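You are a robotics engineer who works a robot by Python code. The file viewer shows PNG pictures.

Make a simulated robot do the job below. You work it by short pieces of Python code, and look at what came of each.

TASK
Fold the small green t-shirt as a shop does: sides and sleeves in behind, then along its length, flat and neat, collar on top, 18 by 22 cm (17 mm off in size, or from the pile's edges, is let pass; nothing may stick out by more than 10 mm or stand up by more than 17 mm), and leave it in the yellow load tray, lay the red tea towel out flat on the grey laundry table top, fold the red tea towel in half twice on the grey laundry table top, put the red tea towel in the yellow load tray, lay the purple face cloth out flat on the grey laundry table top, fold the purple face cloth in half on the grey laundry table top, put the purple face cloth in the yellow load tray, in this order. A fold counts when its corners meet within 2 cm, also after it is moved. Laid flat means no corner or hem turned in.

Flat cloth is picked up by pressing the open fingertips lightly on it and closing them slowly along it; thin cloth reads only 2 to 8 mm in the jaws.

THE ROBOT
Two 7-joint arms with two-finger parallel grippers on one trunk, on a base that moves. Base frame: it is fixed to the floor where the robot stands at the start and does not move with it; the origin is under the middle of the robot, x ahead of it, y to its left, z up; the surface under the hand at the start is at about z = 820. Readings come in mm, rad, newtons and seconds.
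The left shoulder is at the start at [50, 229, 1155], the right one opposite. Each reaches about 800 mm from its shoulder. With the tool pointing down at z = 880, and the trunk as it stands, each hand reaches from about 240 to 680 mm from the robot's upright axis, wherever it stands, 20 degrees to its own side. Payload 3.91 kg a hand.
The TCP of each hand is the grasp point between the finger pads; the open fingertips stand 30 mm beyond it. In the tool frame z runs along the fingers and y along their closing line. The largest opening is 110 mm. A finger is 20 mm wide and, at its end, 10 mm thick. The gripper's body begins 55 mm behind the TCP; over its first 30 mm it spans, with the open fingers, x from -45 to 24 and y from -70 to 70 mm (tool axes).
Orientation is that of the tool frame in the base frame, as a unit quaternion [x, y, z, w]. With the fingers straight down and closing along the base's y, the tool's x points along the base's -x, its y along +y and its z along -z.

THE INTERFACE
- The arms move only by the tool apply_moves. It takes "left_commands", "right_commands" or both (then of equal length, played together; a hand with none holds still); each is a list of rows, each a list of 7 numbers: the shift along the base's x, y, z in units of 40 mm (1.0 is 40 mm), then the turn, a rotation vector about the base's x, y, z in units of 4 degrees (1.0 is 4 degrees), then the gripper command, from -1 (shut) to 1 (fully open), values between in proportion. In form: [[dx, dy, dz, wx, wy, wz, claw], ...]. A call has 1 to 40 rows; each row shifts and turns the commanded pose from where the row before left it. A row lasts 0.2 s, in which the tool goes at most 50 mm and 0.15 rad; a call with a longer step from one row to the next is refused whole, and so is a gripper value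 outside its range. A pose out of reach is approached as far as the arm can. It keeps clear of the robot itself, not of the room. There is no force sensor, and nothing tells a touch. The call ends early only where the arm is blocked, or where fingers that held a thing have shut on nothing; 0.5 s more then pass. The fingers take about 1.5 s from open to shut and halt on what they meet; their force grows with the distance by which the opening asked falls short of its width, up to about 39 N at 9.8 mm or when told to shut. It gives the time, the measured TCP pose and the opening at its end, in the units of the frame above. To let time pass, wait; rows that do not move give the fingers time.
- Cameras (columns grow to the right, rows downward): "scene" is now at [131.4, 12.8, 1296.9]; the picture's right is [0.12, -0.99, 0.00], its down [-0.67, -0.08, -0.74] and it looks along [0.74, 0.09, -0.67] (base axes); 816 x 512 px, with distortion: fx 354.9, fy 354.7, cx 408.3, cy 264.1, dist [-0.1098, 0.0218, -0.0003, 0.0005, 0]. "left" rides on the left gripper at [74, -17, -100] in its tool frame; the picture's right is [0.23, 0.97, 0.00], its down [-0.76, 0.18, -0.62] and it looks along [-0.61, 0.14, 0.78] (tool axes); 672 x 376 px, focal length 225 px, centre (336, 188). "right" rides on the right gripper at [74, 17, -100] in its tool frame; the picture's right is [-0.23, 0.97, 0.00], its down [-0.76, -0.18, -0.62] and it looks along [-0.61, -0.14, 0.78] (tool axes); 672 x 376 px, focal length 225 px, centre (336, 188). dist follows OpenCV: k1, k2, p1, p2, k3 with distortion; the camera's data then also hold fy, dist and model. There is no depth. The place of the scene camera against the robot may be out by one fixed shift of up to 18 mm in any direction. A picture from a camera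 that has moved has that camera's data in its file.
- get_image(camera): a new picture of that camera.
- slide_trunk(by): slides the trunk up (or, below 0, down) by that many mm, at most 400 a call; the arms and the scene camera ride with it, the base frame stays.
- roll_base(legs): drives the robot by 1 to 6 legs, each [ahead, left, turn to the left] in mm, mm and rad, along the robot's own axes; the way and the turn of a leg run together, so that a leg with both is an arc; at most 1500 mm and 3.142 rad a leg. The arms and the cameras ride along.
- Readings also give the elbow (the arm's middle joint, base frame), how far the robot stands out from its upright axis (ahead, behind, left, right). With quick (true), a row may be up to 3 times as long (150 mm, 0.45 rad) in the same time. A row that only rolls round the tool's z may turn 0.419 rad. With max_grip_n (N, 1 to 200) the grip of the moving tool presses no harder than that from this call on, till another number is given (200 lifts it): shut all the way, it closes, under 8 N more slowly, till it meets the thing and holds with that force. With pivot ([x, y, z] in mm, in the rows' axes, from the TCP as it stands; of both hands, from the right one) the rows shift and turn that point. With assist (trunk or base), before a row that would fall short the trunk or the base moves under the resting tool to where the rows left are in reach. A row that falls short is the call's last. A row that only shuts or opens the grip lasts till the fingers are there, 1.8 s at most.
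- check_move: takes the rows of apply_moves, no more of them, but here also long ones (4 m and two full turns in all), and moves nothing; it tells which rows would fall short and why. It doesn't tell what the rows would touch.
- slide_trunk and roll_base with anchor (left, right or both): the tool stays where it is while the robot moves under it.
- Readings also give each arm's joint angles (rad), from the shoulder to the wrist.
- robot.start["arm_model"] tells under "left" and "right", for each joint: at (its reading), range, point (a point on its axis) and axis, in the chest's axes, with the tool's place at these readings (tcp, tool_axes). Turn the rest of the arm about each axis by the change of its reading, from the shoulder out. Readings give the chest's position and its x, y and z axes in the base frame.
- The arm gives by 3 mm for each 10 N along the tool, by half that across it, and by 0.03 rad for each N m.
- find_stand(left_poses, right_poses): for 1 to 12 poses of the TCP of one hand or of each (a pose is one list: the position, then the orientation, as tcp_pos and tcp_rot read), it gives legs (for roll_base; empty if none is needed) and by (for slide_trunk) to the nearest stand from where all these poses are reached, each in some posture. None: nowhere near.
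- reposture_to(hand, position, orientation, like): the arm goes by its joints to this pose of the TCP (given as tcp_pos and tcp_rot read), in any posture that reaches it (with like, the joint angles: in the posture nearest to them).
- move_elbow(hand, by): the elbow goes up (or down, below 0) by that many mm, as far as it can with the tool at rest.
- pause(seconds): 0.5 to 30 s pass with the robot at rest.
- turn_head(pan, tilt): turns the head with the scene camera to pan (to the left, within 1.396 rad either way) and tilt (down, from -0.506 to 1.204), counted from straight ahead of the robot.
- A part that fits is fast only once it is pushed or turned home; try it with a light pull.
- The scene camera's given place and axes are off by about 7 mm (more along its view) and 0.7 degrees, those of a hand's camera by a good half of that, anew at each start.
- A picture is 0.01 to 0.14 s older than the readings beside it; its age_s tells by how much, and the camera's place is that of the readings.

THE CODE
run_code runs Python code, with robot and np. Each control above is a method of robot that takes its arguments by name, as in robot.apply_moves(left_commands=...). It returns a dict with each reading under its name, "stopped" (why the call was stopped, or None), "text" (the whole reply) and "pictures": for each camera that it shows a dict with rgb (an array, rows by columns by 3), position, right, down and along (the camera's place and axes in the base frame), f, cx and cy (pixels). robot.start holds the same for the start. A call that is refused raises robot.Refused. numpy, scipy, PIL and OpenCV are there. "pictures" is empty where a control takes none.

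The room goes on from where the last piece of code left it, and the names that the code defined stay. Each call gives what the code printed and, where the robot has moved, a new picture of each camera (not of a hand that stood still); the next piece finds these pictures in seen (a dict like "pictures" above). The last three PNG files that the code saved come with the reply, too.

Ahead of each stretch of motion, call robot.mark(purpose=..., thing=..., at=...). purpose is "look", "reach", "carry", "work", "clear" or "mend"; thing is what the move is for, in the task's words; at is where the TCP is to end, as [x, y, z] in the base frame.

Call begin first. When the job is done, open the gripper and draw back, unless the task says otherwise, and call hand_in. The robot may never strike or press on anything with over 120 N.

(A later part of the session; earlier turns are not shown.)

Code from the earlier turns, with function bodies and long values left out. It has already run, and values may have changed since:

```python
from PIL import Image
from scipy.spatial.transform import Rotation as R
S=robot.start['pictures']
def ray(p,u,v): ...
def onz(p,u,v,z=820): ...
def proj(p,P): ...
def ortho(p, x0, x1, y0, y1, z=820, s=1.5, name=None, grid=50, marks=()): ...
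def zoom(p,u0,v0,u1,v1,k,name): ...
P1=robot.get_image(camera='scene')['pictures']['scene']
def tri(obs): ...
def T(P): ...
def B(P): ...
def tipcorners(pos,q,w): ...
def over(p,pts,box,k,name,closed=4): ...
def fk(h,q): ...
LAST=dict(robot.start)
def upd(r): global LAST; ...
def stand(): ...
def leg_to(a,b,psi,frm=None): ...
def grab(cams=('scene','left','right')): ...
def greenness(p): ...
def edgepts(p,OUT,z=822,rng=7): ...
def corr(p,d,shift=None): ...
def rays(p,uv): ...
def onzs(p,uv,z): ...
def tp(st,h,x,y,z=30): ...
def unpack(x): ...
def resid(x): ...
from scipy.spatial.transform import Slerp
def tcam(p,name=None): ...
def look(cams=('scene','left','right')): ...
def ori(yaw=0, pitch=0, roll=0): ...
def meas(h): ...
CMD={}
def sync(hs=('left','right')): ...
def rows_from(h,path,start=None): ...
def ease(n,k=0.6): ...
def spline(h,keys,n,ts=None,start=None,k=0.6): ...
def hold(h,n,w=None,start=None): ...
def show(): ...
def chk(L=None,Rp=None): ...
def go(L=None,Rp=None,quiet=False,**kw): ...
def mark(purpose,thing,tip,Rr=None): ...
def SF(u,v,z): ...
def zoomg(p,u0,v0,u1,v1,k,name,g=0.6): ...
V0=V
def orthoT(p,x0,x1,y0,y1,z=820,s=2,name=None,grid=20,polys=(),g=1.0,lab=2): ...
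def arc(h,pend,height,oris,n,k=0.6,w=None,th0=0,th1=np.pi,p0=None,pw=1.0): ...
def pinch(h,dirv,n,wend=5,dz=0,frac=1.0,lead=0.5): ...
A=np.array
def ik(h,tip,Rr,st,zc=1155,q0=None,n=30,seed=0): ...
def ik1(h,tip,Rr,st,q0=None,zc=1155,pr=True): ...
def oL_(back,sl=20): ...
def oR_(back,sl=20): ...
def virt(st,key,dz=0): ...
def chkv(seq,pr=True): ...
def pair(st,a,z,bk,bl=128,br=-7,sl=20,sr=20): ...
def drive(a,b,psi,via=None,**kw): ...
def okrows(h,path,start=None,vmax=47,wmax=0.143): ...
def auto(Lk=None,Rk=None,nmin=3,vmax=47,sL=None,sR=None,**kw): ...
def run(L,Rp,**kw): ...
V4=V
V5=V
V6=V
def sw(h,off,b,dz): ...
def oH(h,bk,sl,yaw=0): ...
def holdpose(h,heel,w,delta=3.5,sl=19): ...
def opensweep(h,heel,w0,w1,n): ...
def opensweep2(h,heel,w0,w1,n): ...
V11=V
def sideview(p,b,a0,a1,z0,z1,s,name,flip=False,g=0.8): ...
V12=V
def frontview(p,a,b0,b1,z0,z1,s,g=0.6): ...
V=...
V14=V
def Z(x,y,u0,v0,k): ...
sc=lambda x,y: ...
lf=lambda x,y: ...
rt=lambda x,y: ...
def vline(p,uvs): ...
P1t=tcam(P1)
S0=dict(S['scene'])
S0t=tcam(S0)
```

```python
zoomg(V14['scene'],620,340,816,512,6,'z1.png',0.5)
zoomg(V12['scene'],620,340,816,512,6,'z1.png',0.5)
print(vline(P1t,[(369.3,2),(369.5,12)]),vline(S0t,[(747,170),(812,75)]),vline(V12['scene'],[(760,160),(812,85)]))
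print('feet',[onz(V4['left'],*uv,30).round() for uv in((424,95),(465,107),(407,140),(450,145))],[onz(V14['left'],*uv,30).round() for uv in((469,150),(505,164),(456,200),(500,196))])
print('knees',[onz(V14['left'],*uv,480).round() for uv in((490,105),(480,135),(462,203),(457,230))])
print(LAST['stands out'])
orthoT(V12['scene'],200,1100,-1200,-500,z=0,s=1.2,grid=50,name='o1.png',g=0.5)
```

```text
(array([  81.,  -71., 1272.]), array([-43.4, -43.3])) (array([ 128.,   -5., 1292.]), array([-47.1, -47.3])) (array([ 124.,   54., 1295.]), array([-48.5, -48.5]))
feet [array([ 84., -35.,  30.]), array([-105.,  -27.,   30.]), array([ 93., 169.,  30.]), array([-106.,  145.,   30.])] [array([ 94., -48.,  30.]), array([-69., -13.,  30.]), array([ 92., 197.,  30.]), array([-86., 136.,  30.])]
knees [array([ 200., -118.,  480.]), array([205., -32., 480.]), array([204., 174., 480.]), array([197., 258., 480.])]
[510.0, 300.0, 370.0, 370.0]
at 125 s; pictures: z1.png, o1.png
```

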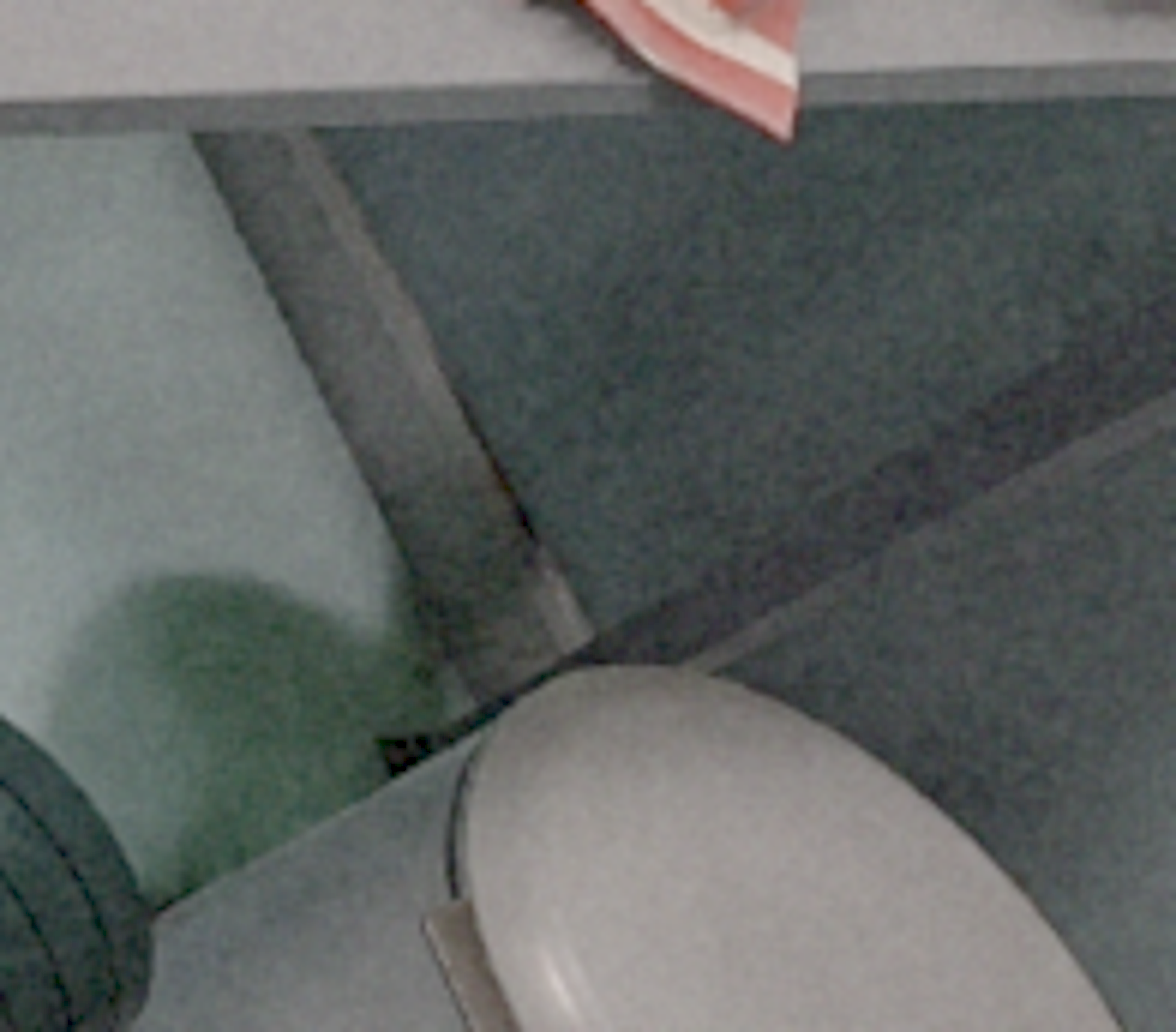

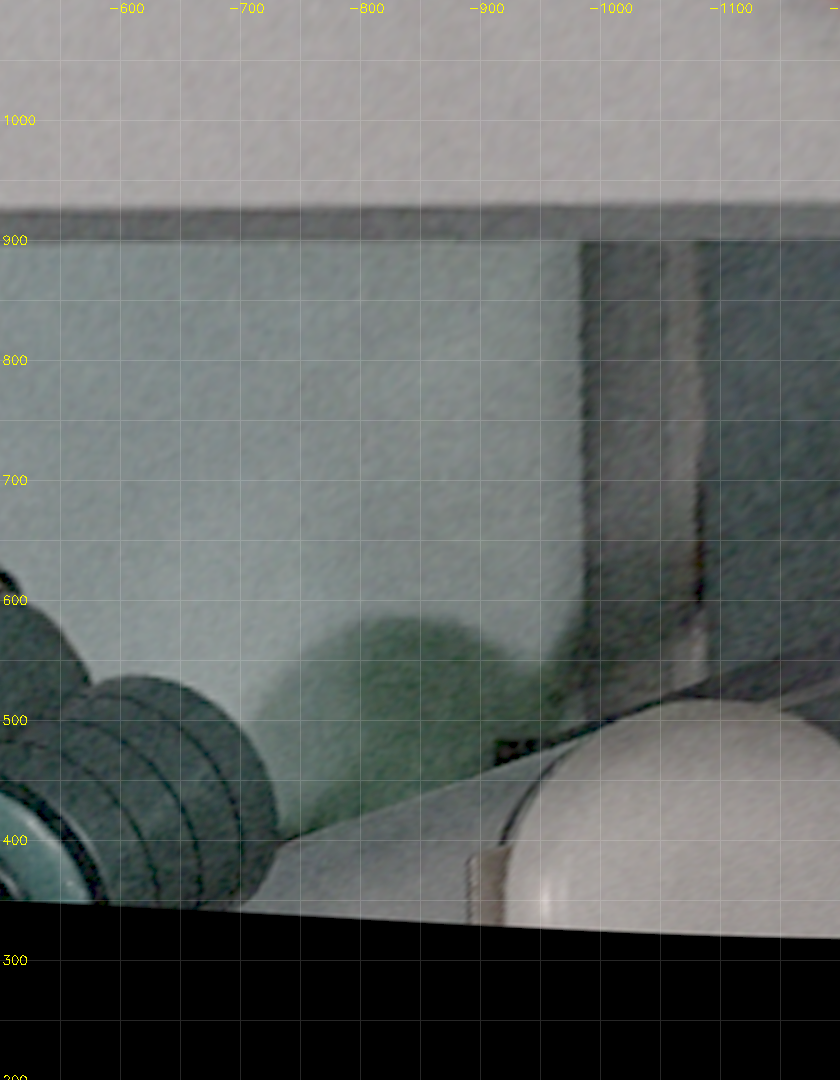

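```python
print('pelvis front',tri([(V4['left'],568,165),(V5['left'],508,150),(V4['right'],101,160),(V5['right'],161,140)]))
print('plate screw',tri([(V4['left'],610,245),(V5['left'],538,219)]),tri([(V4['right'],58,241),(V5['right'],133,218)]))
print('thigh cap',tri([(V4['left'],535,200),(V5['left'],480,190)]),'hip',tri([(V4['left'],600,275),(V5['left'],530,248)]))
stn=(-1.7,55.8,0.2);st3=(225,-405,-18)
def rel(st,a,b,z,Rr):
    Rz=R.from_euler('z',st[2],degrees=True);return (Rz.apply([a,b,z])+[st[0],st[1],0],Rz*Rr)
seq=[(st3,((480,-679,1105),oL_(-15,33)),((476,-811,1106),oR_(-15,20))),
     (st3,((470,-679,1050),oL_(-10,33)),((466,-811,1051),oR_(-10,20))),
     (st3,((580,-679,985),oL_(0,33)),((576,-811,986),oR_(0,20))),
     (st3,((660,-679,900),oL_(10,33)),((656,-811,901),oR_(10,20))),
     (st3,((690,-679,848),oL_(20,33)),((686,-811,849),oR_(20,20)))]
chkv(seq)
ql=None;qr=None
for s,l,r_ in seq:
    ql=ik1('left',l[0],l[1],s,ql,1160);qr=ik1('right',r_[0],r_[1],s,qr,1160)
```

```text
pelvis front (array([ 45.6,  60.6, 810.7]), [array([ 18. , -25.1]), array([  9.2, -23.7]), array([-18.8, -29.3]), array([ -9.4, -21.2])])
plate screw (array([-16.5, 179. , 853.5]), [array([ 0.1, -0.3]), array([-0.1,  0.3])]) (array([ 28.8, -52.7, 892.3]), [array([0.1, 0.8]), array([-0.1, -0.7])])
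thigh cap (array([ 67.5, 156.9, 820.2]), [array([1.6, 4. ]), array([-1.4, -3.6])]) hip (array([ -6.6, 216.7, 873.3]), [array([0. , 0.9]), array([-0. , -0.8])])
right hand would fall short: row 5 (row 5: the arm is stretched; short by 10.0 mm and 0.017 rad; the last pose is in reach with the trunk moved by -100.0 mm; with assist the robot looks for a place from which the rows are in reach)
left [ 480 -679 1105] err 0.0 [1.36, -0.23, -1.03, 1.9, -2.19, 1.87, 0.45] elbow [ 595. -377. 1108.] wrist [ 432. -559. 1283.]
right [ 476 -811 1106] err 0.0 [0.86, 1.16, -0.15, 2.0, -1.25, 1.98, -1.11] elbow [ 217. -941. 1093.] wrist [ 422. -886. 1306.]
left [ 470 -679 1050] err 0.0 [1.23, -0.18, -1.11, 1.95, -2.24, 1.78, 0.49] elbow [ 593. -362. 1067.] wrist [ 438. -559. 1232.]
right [ 466 -811 1051] err 0.0 [0.63, 1.21, -0.11, 2.05, -1.29, 1.9, -1.17] elbow [ 190. -939. 1081.] wrist [ 430. -886. 1255.]
left [ 580 -679  985] err 0.0 [1.08, 0.02, -1.02, 1.72, -2.14, 1.54, 0.14] elbow [ 605. -298. 1023.] wrist [ 580. -559. 1169.]
right [ 576 -811  986] err 0.0 [0.99, 0.86, -0.6, 1.62, -1.59, 1.98, -1.24] elbow [ 309. -911. 1058.] wrist [ 576. -886. 1193.]
left [ 660 -679  900] err 0.0 [0.99, 0.05, -0.96, 1.33, -2.01, 1.38, -0.22] elbow [ 596. -287.  999.] wrist [ 692. -559. 1082.]
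right [ 656 -811  901] err 0.0 [1.13, 0.54, -0.82, 1.02, -1.8, 1.94, -1.48] elbow [ 397. -857. 1057.] wrist [ 692. -886. 1105.]
left [ 690 -679  848] err 0.0 [0.99, -0.03, -0.91, 0.95, -1.86, 1.34, -0.46] elbow [ 589. -308. 1002.] wrist [ 753. -559. 1021.]
right [ 686 -811  849] err 6.5 [1.34, 0.15, -0.87, 0.13, -2.04, 1.85, -1.86] elbow [ 480. -763. 1102.] wrist [ 750. -883. 1045.]
at 126 s; pictures: scene
```

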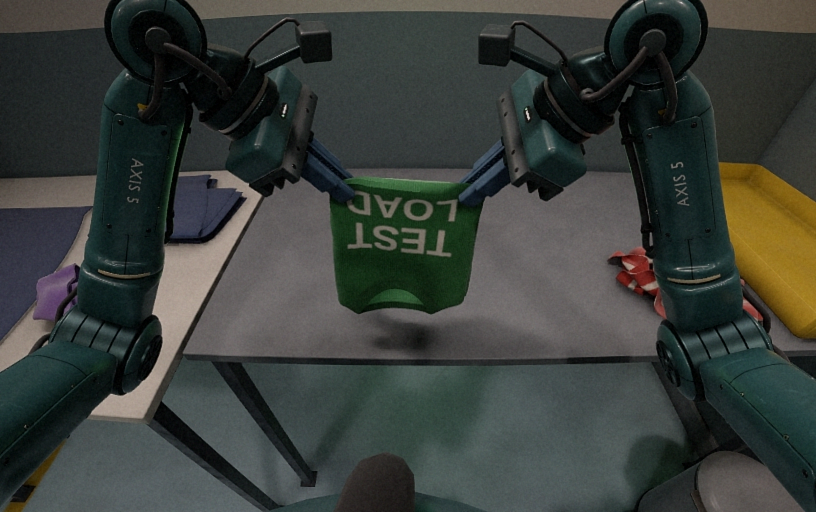

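```python
def track(h,keys,st,zc,q0=None,sub=3):
    q=np.array(LAST[h+'_joint angles']) if q0 is None else q0;out=[];prev=None
    for p,Rr in keys:
        steps=[(p,Rr)] if prev is None else [(A(prev[0])*(1-t)+A(p)*t,Slerp([0,1],R.concatenate([prev[1],Rr]))(t)) for t in np.arange(1,sub+1)/sub]
        for pp,rr in steps: e,q,pts=ik(h,pp,rr,st,zc,q,1)[0]
        out.append((round(e),pts[3].round().astype(int).tolist(),round(q[5],2)));prev=(p,Rr)
    return out
for st3,zc in(((245,-400,-18),1160),((245,-400,-18),1220),((245,-370,-15),1160),((245,-400,-25),1160)):
  for p0,p1,p2 in((-35,-30,-15),(-45,-40,-22)):
    keys=[((490,-811,1110),oR_(p0,22)),((475,-811,1045),oR_(p1,22)),((575,-811,985),oR_(p2,22)),((650,-811,905),oR_(-3,22)),((685,-811,849),oR_(8,22))]
    print(st3,zc,p0,track('right',keys,st3,zc))
```

```text
(245, -400, -18) 1160 -35 [(0, [232, -906, 1012], np.float64(1.98)), (0, [199, -883, 976], np.float64(1.98)), (0, [288, -887, 993], np.float64(1.98)), (0, [363, -857, 996], np.float64(1.95)), (0, [423, -824, 1019], np.float64(1.92))]
(245, -400, -18) 1160 -45 [(0, [241, -880, 973], np.float64(1.98)), (0, [204, -850, 939], np.float64(1.98)), (0, [281, -870, 968], np.float64(1.96)), (0, [366, -851, 992], np.float64(1.98)), (0, [424, -820, 1016], np.float64(1.93))]
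(245, -400, -18) 1220 -35 [(0, [217, -872, 1021], np.float64(1.98)), (0, [185, -842, 993], np.float64(1.97)), (0, [278, -856, 1011], np.float64(1.96)), (0, [358, -832, 1024], np.float64(1.9)), (0, [427, -802, 1059], np.float64(1.83))]
(245, -400, -18) 1220 -45 [(0, [224, -837, 985], np.float64(1.98)), (0, [190, -801, 960], np.float64(1.97)), (0, [272, -831, 986], np.float64(1.96)), (0, [364, -819, 1015], np.float64(1.95)), (0, [429, -795, 1055], np.float64(1.85))]
(245, -370, -15) 1160 -35 [(0, [222, -880, 1017], np.float64(1.98)), (0, [193, -857, 984], np.float64(1.98)), (0, [278, -871, 1008], np.float64(1.94)), (0, [362, -841, 1005], np.float64(1.94)), (0, [427, -807, 1025], np.float64(1.92))]
(245, -370, -15) 1160 -45 [(0, [233, -856, 978], np.float64(1.98)), (0, [199, -827, 946], np.float64(1.98)), (0, [269, -857, 983], np.float64(1.92)), (0, [366, -834, 998], np.float64(1.98)), (0, [428, -803, 1021], np.float64(1.94))]
(245, -400, -25) 1160 -35 [(0, [228, -901, 1014], np.float64(1.98)), (0, [196, -881, 979], np.float64(1.97)), (0, [285, -877, 998], np.float64(1.98)), (0, [359, -845, 1011], np.float64(1.92)), (0, [427, -802, 1050], np.float64(1.85))]
(245, -400, -25) 1160 -45 [(0, [237, -874, 975], np.float64(1.98)), (0, [202, -848, 940], np.float64(1.98)), (0, [281, -858, 970], np.float64(1.98)), (0, [364, -835, 1002], np.float64(1.97)), (0, [429, -797, 1047], np.float64(1.87))]
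at 126 s; pictures: none, as the robot has not moved
```

```python
def layseq(st,pl,pr,a0=490):
    pts=[(a0+40,1135),(a0,1045),(a0+95,985),(a0+165,905),(a0+195,855)]
    return [(st,((a,-679,z),oL_(p,33)),((a-4,-811,z+1),oR_(q,22))) for (a,z),p,q in zip(pts,pl,pr)]
for st3 in((245,-380,-16),(245,-380,-25),(245,-350,-20),(245,-350,-28)):
  for pl,pr in(((-25,-18,-12,-3,5),(-35,-28,-18,-6,0)),((-20,-12,-8,-3,0),(-28,-22,-15,-8,-5))):
    s=layseq(st3,pl,pr)
    print(st3,pl,pr,chkv(s,False)[:160]);print('    ',[x[1] for x in track('right',[x[2] for x in s],st3,1160)])
```

```text
(245, -380, -16) (-25, -18, -12, -3, 5) (-35, -28, -18, -6, 0) every row is in reach
     [[264, -898, 1040], [205, -873, 990], [279, -874, 998], [355, -847, 997], [394, -826, 1002]]
(245, -380, -16) (-20, -12, -8, -3, 0) (-28, -22, -15, -8, -5) every row is in reach
     [[260, -909, 1069], [206, -887, 1014], [283, -880, 1009], [346, -852, 998], [375, -834, 996]]
(245, -380, -25) (-25, -18, -12, -3, 5) (-35, -28, -18, -6, 0) every row is in reach
     [[259, -889, 1043], [201, -871, 994], [282, -858, 997], [353, -829, 1010], [396, -804, 1028]]
(245, -380, -25) (-20, -12, -8, -3, 0) (-28, -22, -15, -8, -5) every row is in reach
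     [[255, -900, 1072], [188, -891, 1032], [277, -872, 1019], [341, -842, 1017], [374, -819, 1021]]
(245, -350, -20) (-25, -18, -12, -3, 5) (-35, -28, -18, -6, 0) every row is in reach
     [[253, -869, 1047], [199, -848, 999], [281, -842, 1003], [357, -814, 1011], [401, -790, 1025]]
(245, -350, -20) (-20, -12, -8, -3, 0) (-28, -22, -15, -8, -5) every row is in reach
     [[248, -880, 1077], [195, -862, 1027], [282, -849, 1016], [347, -821, 1012], [381, -801, 1015]]
(245, -350, -28) (-25, -18, -12, -3, 5) (-35, -28, -18, -6, 0) every row is in reach
     [[248, -859, 1051], [191, -846, 1006], [277, -831, 1012], [355, -800, 1032], [409, -764, 1065]]
(245, -350, -28) (-20, -12, -8, -3, 0) (-28, -22, -15, -8, -5) every row is in reach
     [[244, -870, 1081], [180, -864, 1043], [272, -845, 1034], [342, -812, 1037], [384, -784, 1048]]
at 126 s; pictures: scene
```

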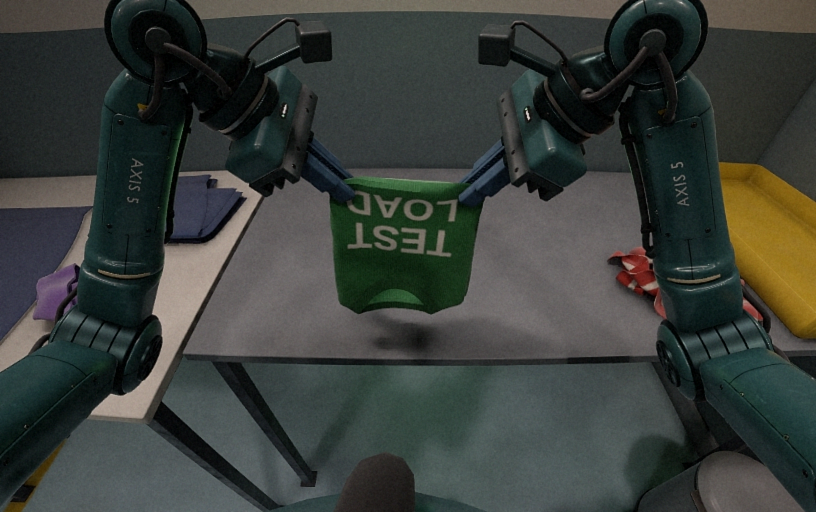

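```python
st3=(240,-360,-22)
kL=((530,-686,1135),oL_(-24,33),0);kR=((526,-818,1136),oR_(-33,22),0)
mark('carry','small green t-shirt',[530,-686,1135],oL_(-24,33))
vl,vr=virt(st3,kL),virt(st3,kR)
mid=lambda h,v:((CMD[h][0]+v[0])/2+[0,0,20],Slerp([0,1],R.concatenate([CMD[h][1],v[1]]))(0.5),0)
L,Rp=auto([mid('left',vl),vl],[mid('right',vr),vr],nmin=14,ts=[0.5,1])
print([round(np.linalg.norm(a[0]-b[0]),1) for a,b in zip(L,Rp)])
if run(L,Rp):
    upd(robot.turn_head(pan=-0.5,tilt=0.8));print(LAST['stands out'])
    V=look()
```

```text
[np.float64(131.7), np.float64(131.3), np.float64(130.8), np.float64(130.3), np.float64(129.9), np.float64(129.7), np.float64(129.6), np.float64(129.7), np.float64(129.9), np.float64(130.3), np.float64(130.8), np.float64(131.3), np.float64(131.7), np.float64(132.1)]
every row is in reach
left tip [ 390.9 -136.2 1135.3] err [ 0.8 -0.   0.3] rot err 0.5 w 6.5 elbow [ 347.  217. 1195.] q [1.66, -0.17, -1.18, 1.68, -2.09, 1.67, 0.43]
right tip [ 437.2 -260.3 1136.4] err [ 0.8 -0.5  0.4] rot err 0.2 w 8.0 elbow [ 160. -455. 1102.] q [0.94, 1.18, -0.24, 1.82, -1.3, 1.73, -1.45]
t 129.1 stand [-1.671, 55.921, 0.004] chest z 1159.9
[470.0, 300.0, 300.0, 580.0]
at 132 s; pictures: scene, right, left
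```

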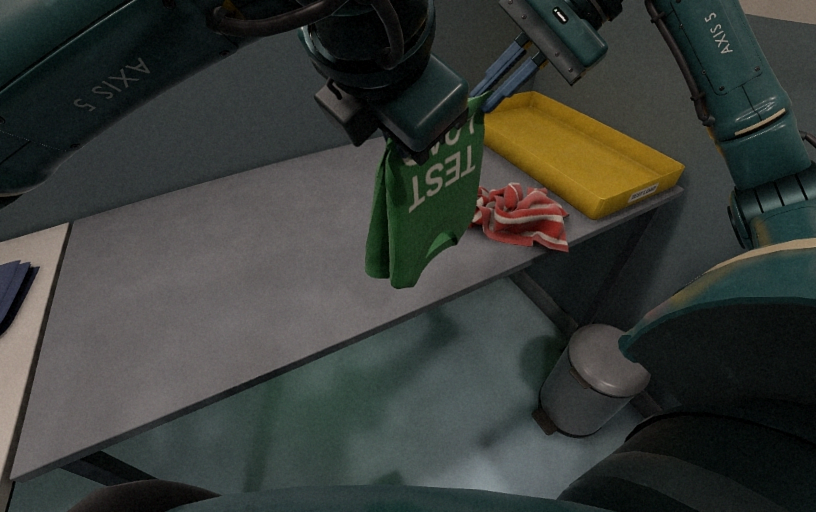

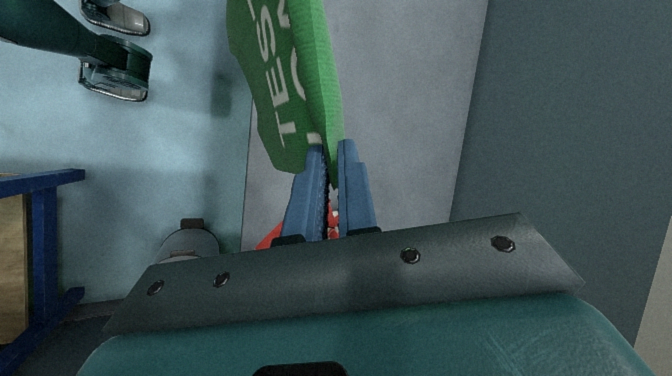

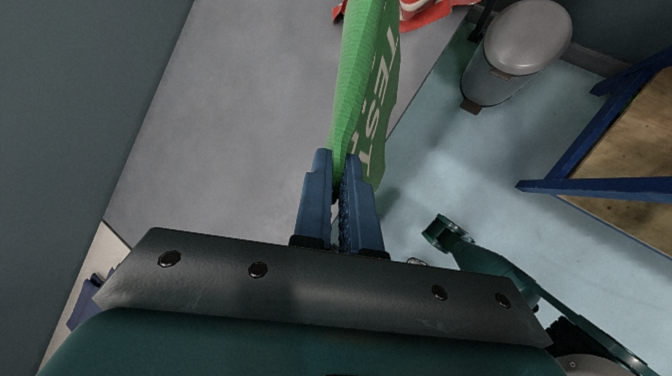

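```python
V15=V
zoomg(V['scene'],340,80,520,310,5,'z1.png',0.55)
print(V['scene']['position'])
for nm,uv in dict(hemL1=(367,273),hemL2=(386,279),shL=(394,287),neckL=(413,286),neckR=(457,245)).items(): print(nm,[onz(V['scene'],*uv,z).round()[:2] for z in(920,935,950)])
drive(238,-352,-22,via=[(205,-110,-12)])
V=look()
```

```text
[ 108.4    7.3 1290.5]
hemL1 [array([ 441., -102.]), array([428., -97.]), array([414., -93.])]
hemL2 [array([ 418., -121.]), array([ 406., -116.]), array([ 393., -111.])]
shL [array([ 400., -124.]), array([ 388., -119.]), array([ 376., -114.])]
neckL [array([ 389., -148.]), array([ 378., -142.]), array([ 366., -136.])]
neckR [array([ 431., -248.]), array([ 418., -238.]), array([ 405., -228.])]
STOPPED stopped in leg 2: the robot was blocked (the scanner: something stands in the base's way); the commanded pose is now the measured one
left tip [ 544.8 -622.7 1135.2] err [0. 0. 0.] rot err 0.0 w 6.5 elbow [ 624. -275. 1195.] q [1.66, -0.17, -1.18, 1.69, -2.1, 1.66, 0.43]
right tip [ 546.5 -754.1 1136.1] err [0. 0. 0.] rot err 0.0 w 8.0 elbow [ 218. -844. 1102.] q [0.93, 1.18, -0.24, 1.82, -1.3, 1.72, -1.46]
t 143.1 stand [240.965, -306.908, -0.344] chest z 1159.8
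at 143 s; pictures: scene, right, left, z1.png
```

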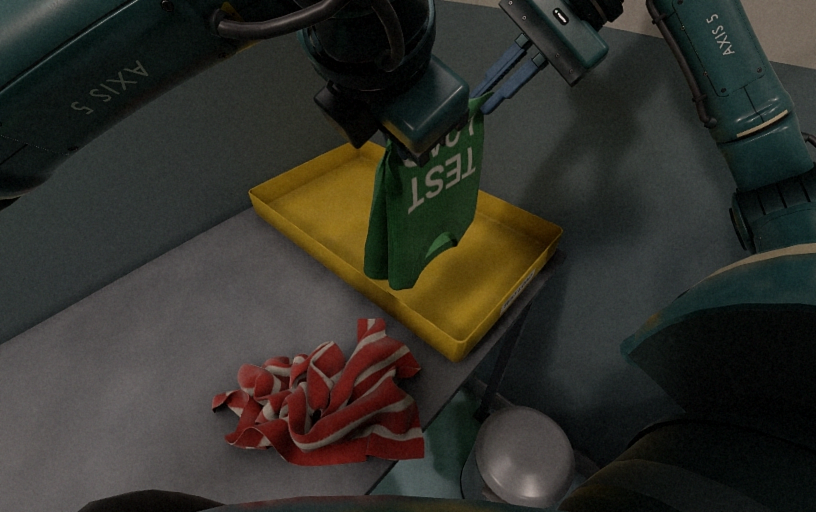

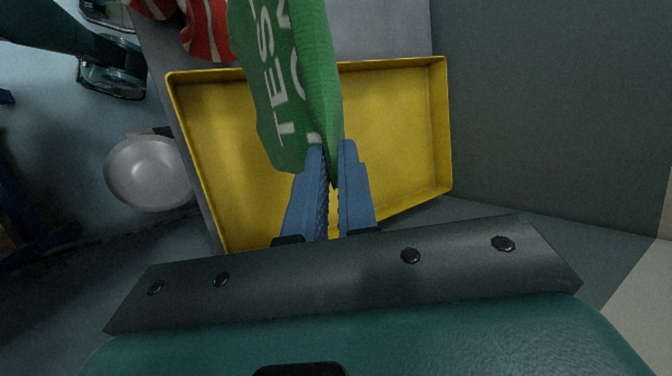

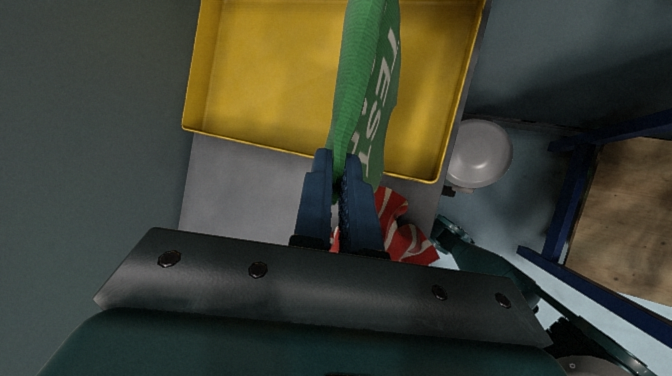

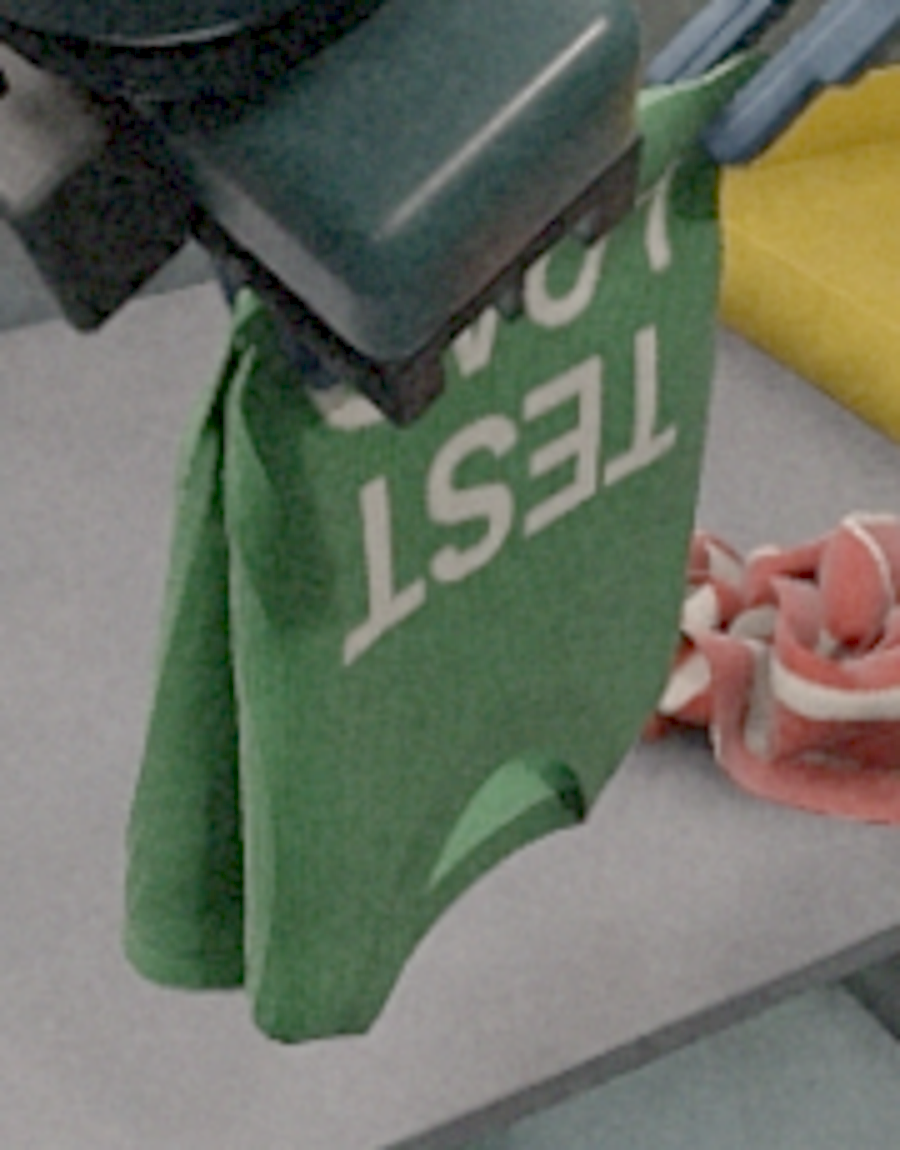

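```python
V16=V
ims=[orthoT(V[c],400,1060,-1020,-580,z=870,s=1.3,grid=20,g=0.7,lab=3) for c in('scene','left','right')]
Image.fromarray(np.hstack(ims)).save('o1.png')
sa,sb,sp=stand();stn=(sa,sb,np.degrees(sp))
for pl,pr in(((-25,-18,-12,-5,0),(-35,-28,-18,-10,-8)),((-25,-18,-12,-8,-5),(-35,-28,-20,-14,-12))):
    pts=[(520,1135),(490,1045),(585,985),(655,905),(690,855)]
    s=[(stn,((a,-686,z),oL_(p,33)),((a-4,-818,z+1),oR_(q,22))) for (a,z),p,q in zip(pts,pl,pr)]
    print(chkv(s,False)[:200]);print('    ',[x[1] for x in track('right',[x[2] for x in s],stn,1160)])
```

```text
every row is in reach
     [[176, -844, 1110], [153, -827, 1057], [266, -819, 1037], [346, -790, 1035], [390, -765, 1043]]
every row is in reach
     [[176, -844, 1110], [153, -827, 1057], [259, -820, 1035], [332, -793, 1027], [374, -770, 1031]]
at 143 s; pictures: scene, o1.png
```

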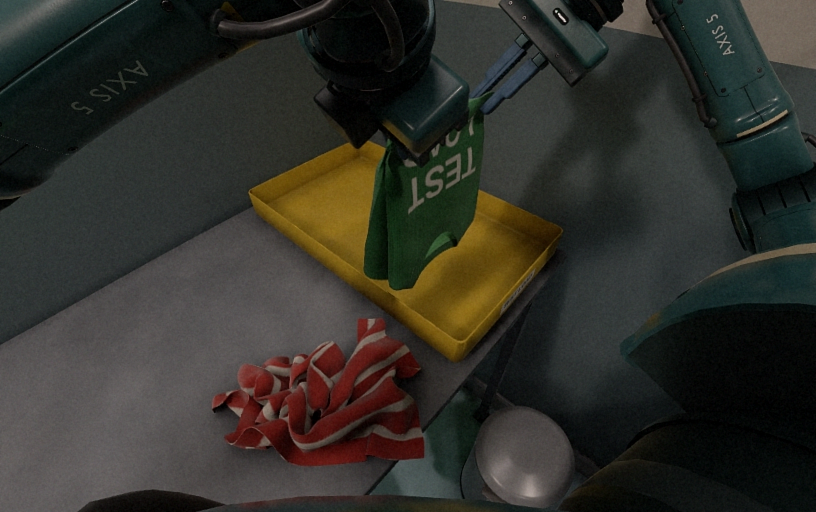

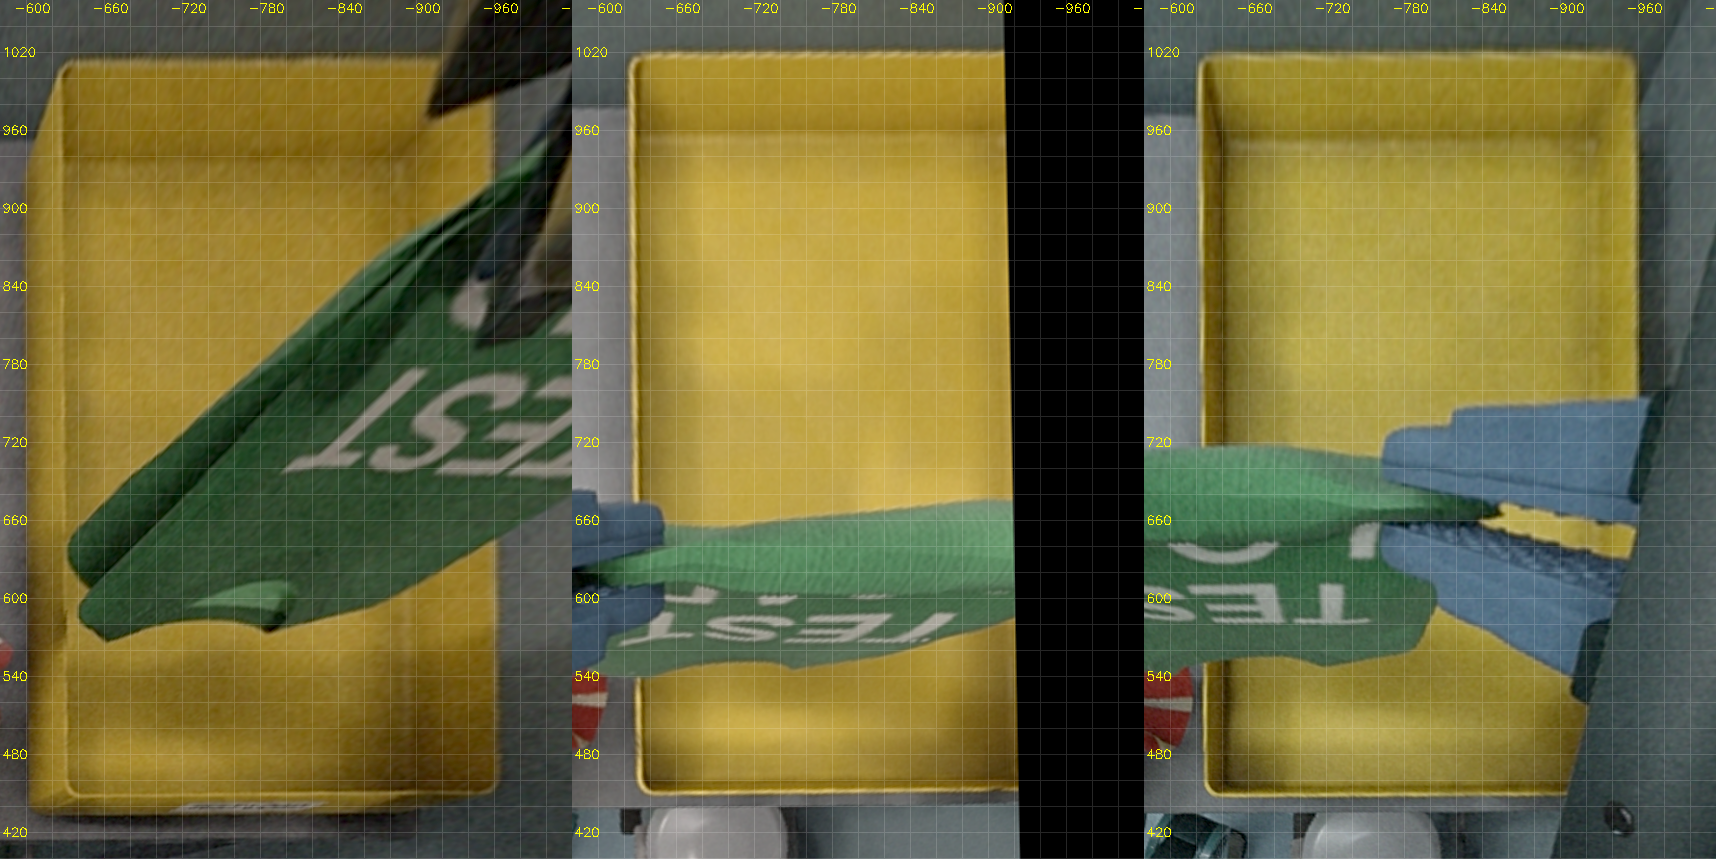

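```python
mark('carry','small green t-shirt',[692,-688,850],oL_(0,33))
def pk(pts): 
    return ([([a,-688,z],oL_(p,33),0) for a,z,p,q in pts],[([a-4,-820,z+1],oR_(q,22),0) for a,z,p,q in pts])
L,Rp=auto(*pk([(505,1125,-23,-33),(486,1075,-18,-28),(486,1044,-17,-27)]),nmin=12)
if run(L,Rp):
    V=look()
    zoomg(V['scene'],330,120,600,400,4,'z1.png',0.55)
```

```text
every row is in reach
left tip [ 485.7 -687.9 1044.1] err [-0.3  0.1  0.1] rot err 0.2 w 6.5 elbow [ 591. -320. 1164.] q [1.57, -0.35, -1.38, 1.52, -2.14, 1.44, 0.54]
right tip [ 481.7 -819.5 1045.3] err [-0.3  0.5  0.3] rot err 0.3 w 8.0 elbow [ 139. -829. 1079.] q [0.15, 1.27, 0.34, 1.8, -1.31, 1.71, -1.71]
t 146.0 stand [240.965, -306.908, -0.344] chest z 1160.5
at 146 s; pictures: scene, right, left, z1.png
```

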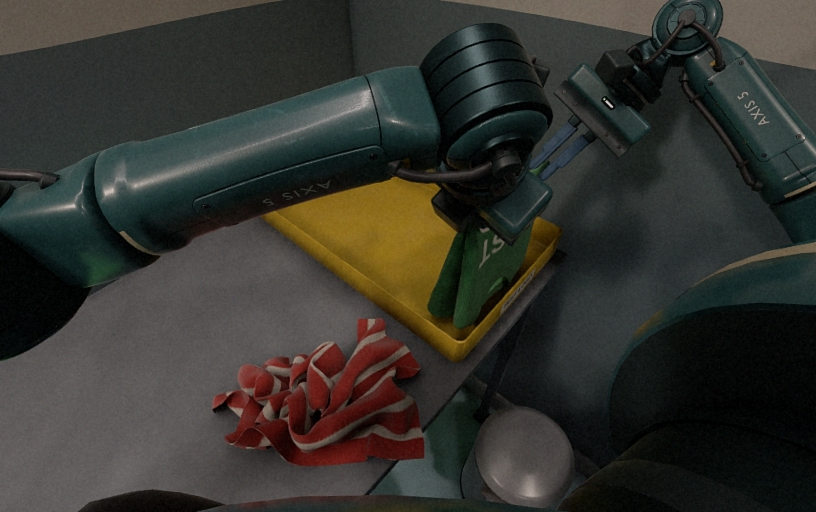

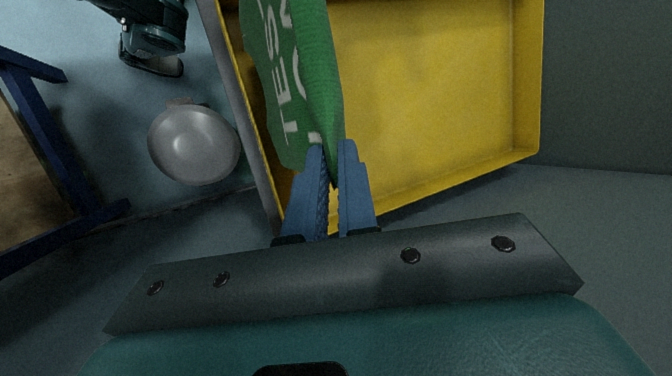

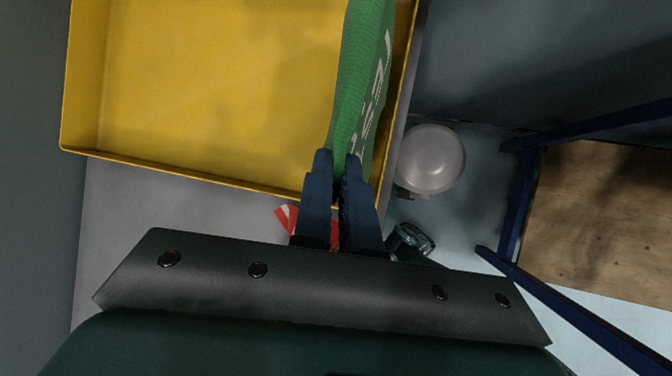

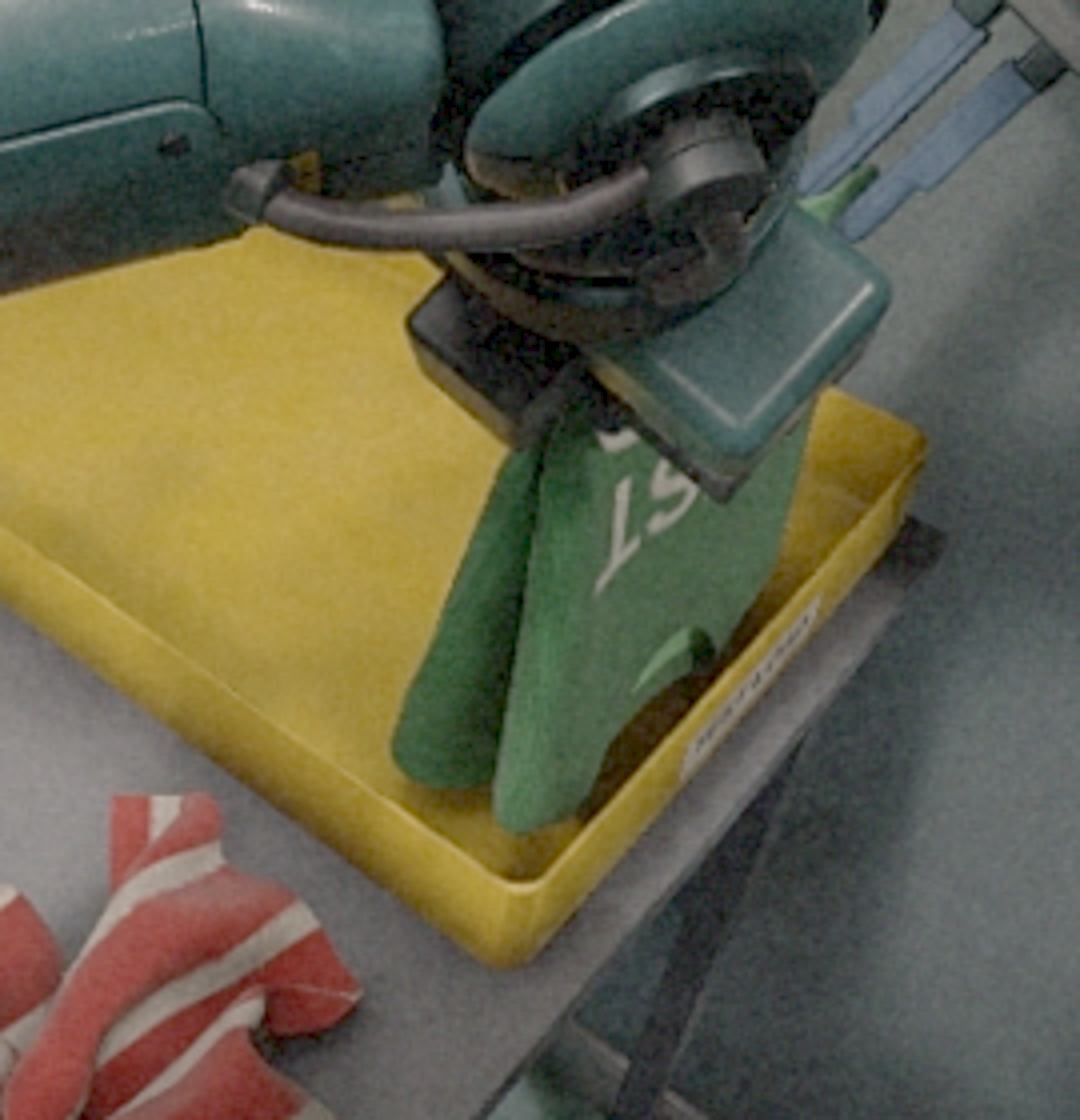

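```python
V17=V
L,Rp=auto(*pk([(505,1026,-16,-26),(548,1004,-14,-22),(604,964,-11,-17),(654,912,-6,-11),(684,868,-2,-8),(696,848,0,-8)]),nmin=20,k=0.4)
if run(L,Rp):
    V=look()
    ims=[orthoT(V[c],430,760,-880,-610,z=836,s=2.2,grid=20,g=0.7,lab=2) for c in('scene','left','right')]
    Image.fromarray(np.hstack(ims)).save('o1.png')
```

```text
every row is in reach
left tip [ 694.7 -688.1  848.4] err [-1.3 -0.1  0.4] rot err 0.2 w 6.5 elbow [ 599. -285. 1061.] q [1.22, -0.22, -1.37, 0.75, -1.83, 0.96, -0.33]
right tip [ 691.8 -819.8  849.4] err [-0.2  0.2  0.4] rot err 0.4 w 8.0 elbow [ 395. -764. 1055.] q [1.12, 0.55, -0.69, 0.65, -1.89, 1.63, -2.0]
t 150.6 stand [240.965, -306.908, -0.344] chest z 1160.5
at 151 s; pictures: scene, right, left, o1.png
```

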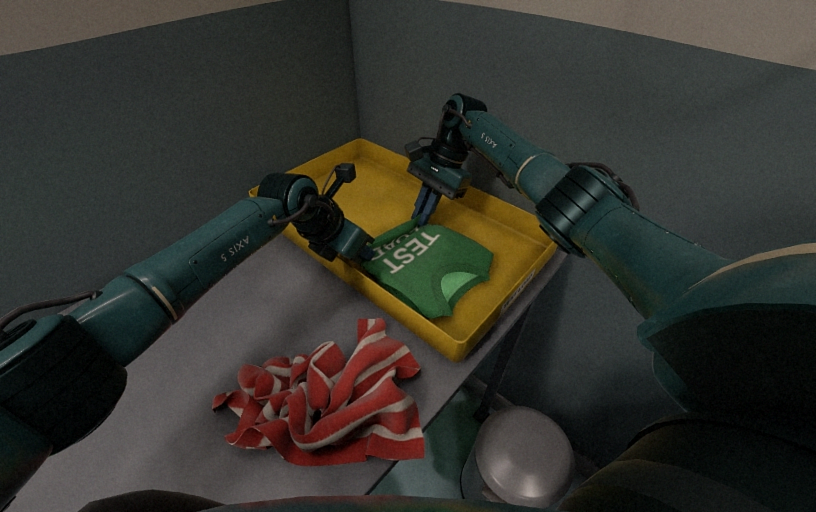

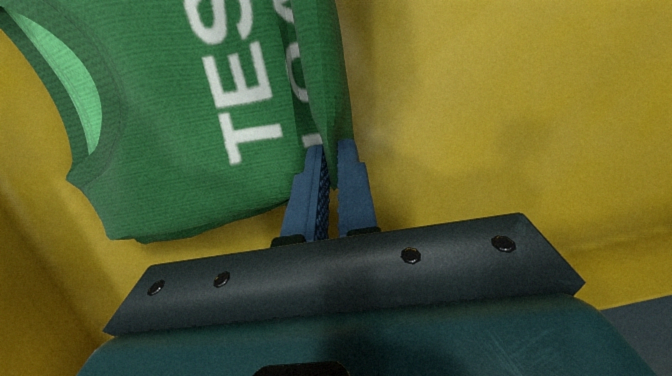

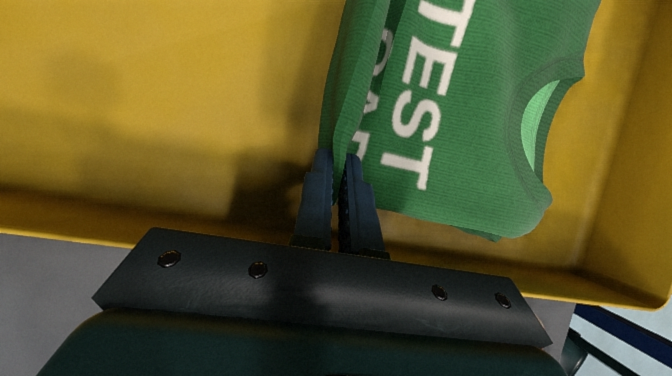

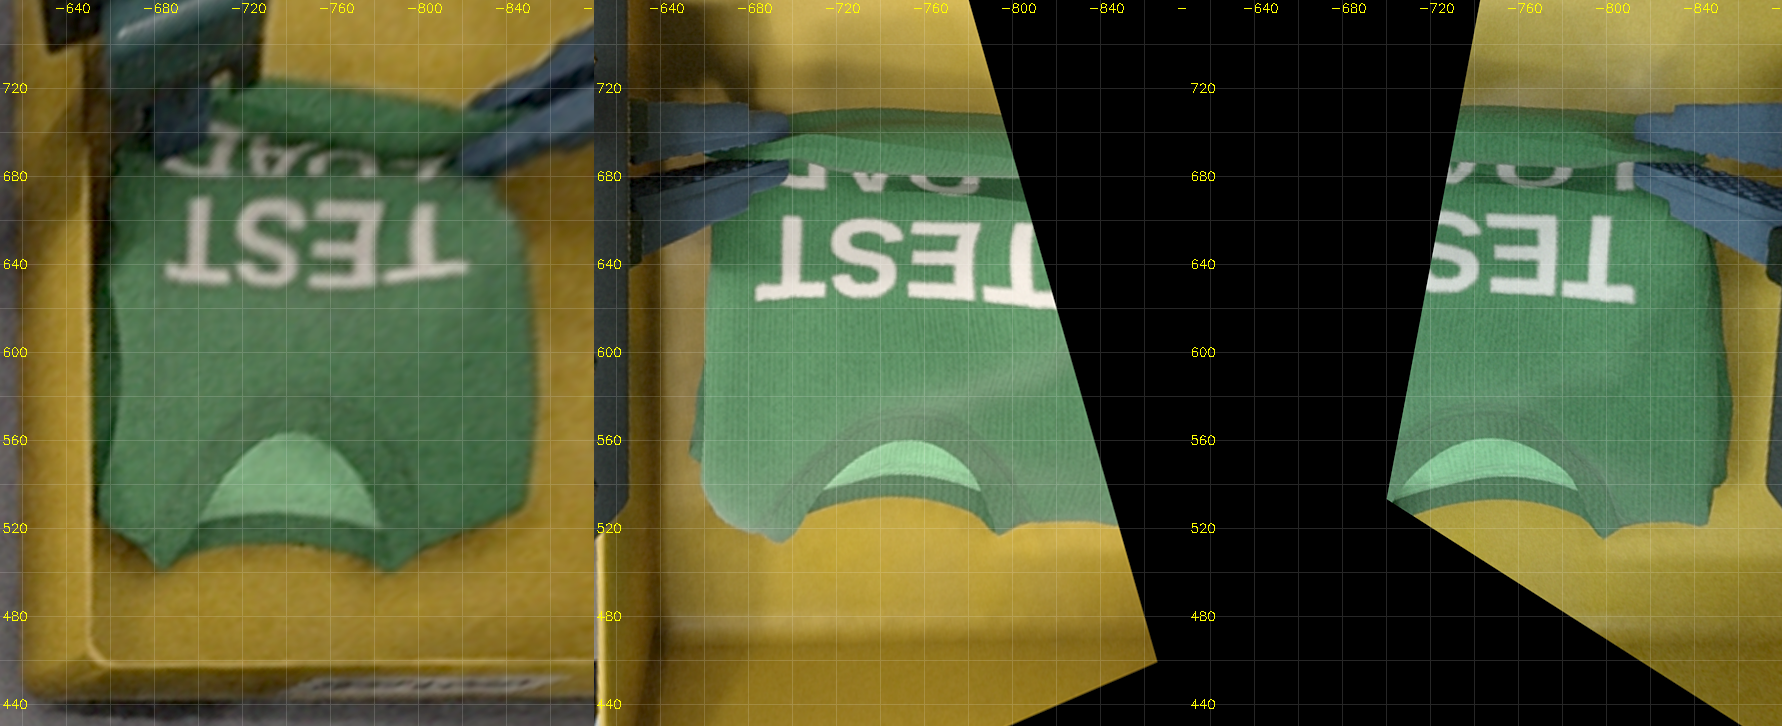

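```python
V18=V
mark('clear','small green t-shirt',[690,-680,930],oL_(-5,33))
def rl(h,off,b,sl,p0,p1):
    o=oL_ if h=='left' else oR_
    P=[(A([699+off,b,847]),o(p0+(p1-p0)*.4,sl),0),(A([702+off,b,846]),o(p0+(p1-p0)*.8,sl),0),(A([706+off,b,846]),o(p1,sl),20),(A([712+off,b,848]),o(p1-3,sl),34),(A([718+off,b,854]),o(p1-7,sl),44),(A([721+off,b,866]),o(p1-10,sl),46)]
    return P+spline(h,[([705+off,b+(8 if h=='left' else 0),925],o(-15,sl),40)],5,start=P[-1])
L=rl('left',0,-688,33,0,10);Rp=rl('right',-4,-820,22,-8,-4)
if run(L,Rp):
    V=look()
    ims=[orthoT(V[c],430,760,-880,-610,z=836,s=2.2,grid=20,g=0.7,lab=2) for c in('scene','left','right')]
    Image.fromarray(np.hstack(ims)).save('o1.png')
    zoomg(V['scene'],340,190,540,350,6,'z1.png',0.55)
```

```text
every row is in reach
left tip [ 704.1 -679.3  925.1] err [-0.9  0.7  0.1] rot err 0.3 w 40.7 elbow [ 629. -260. 1103.] q [1.37, -0.11, -1.47, 1.1, -2.04, 1.0, -0.04]
right tip [ 701.1 -820.4  925. ] err [ 0.1 -0.4  0. ] rot err 0.2 w 39.7 elbow [ 380. -781. 1066.] q [1.13, 0.62, -0.61, 0.86, -1.86, 1.7, -1.91]
t 154.1 stand [240.965, -306.908, -0.344] chest z 1160.4
at 154 s; pictures: scene, right, left, o1.png, z1.png
```

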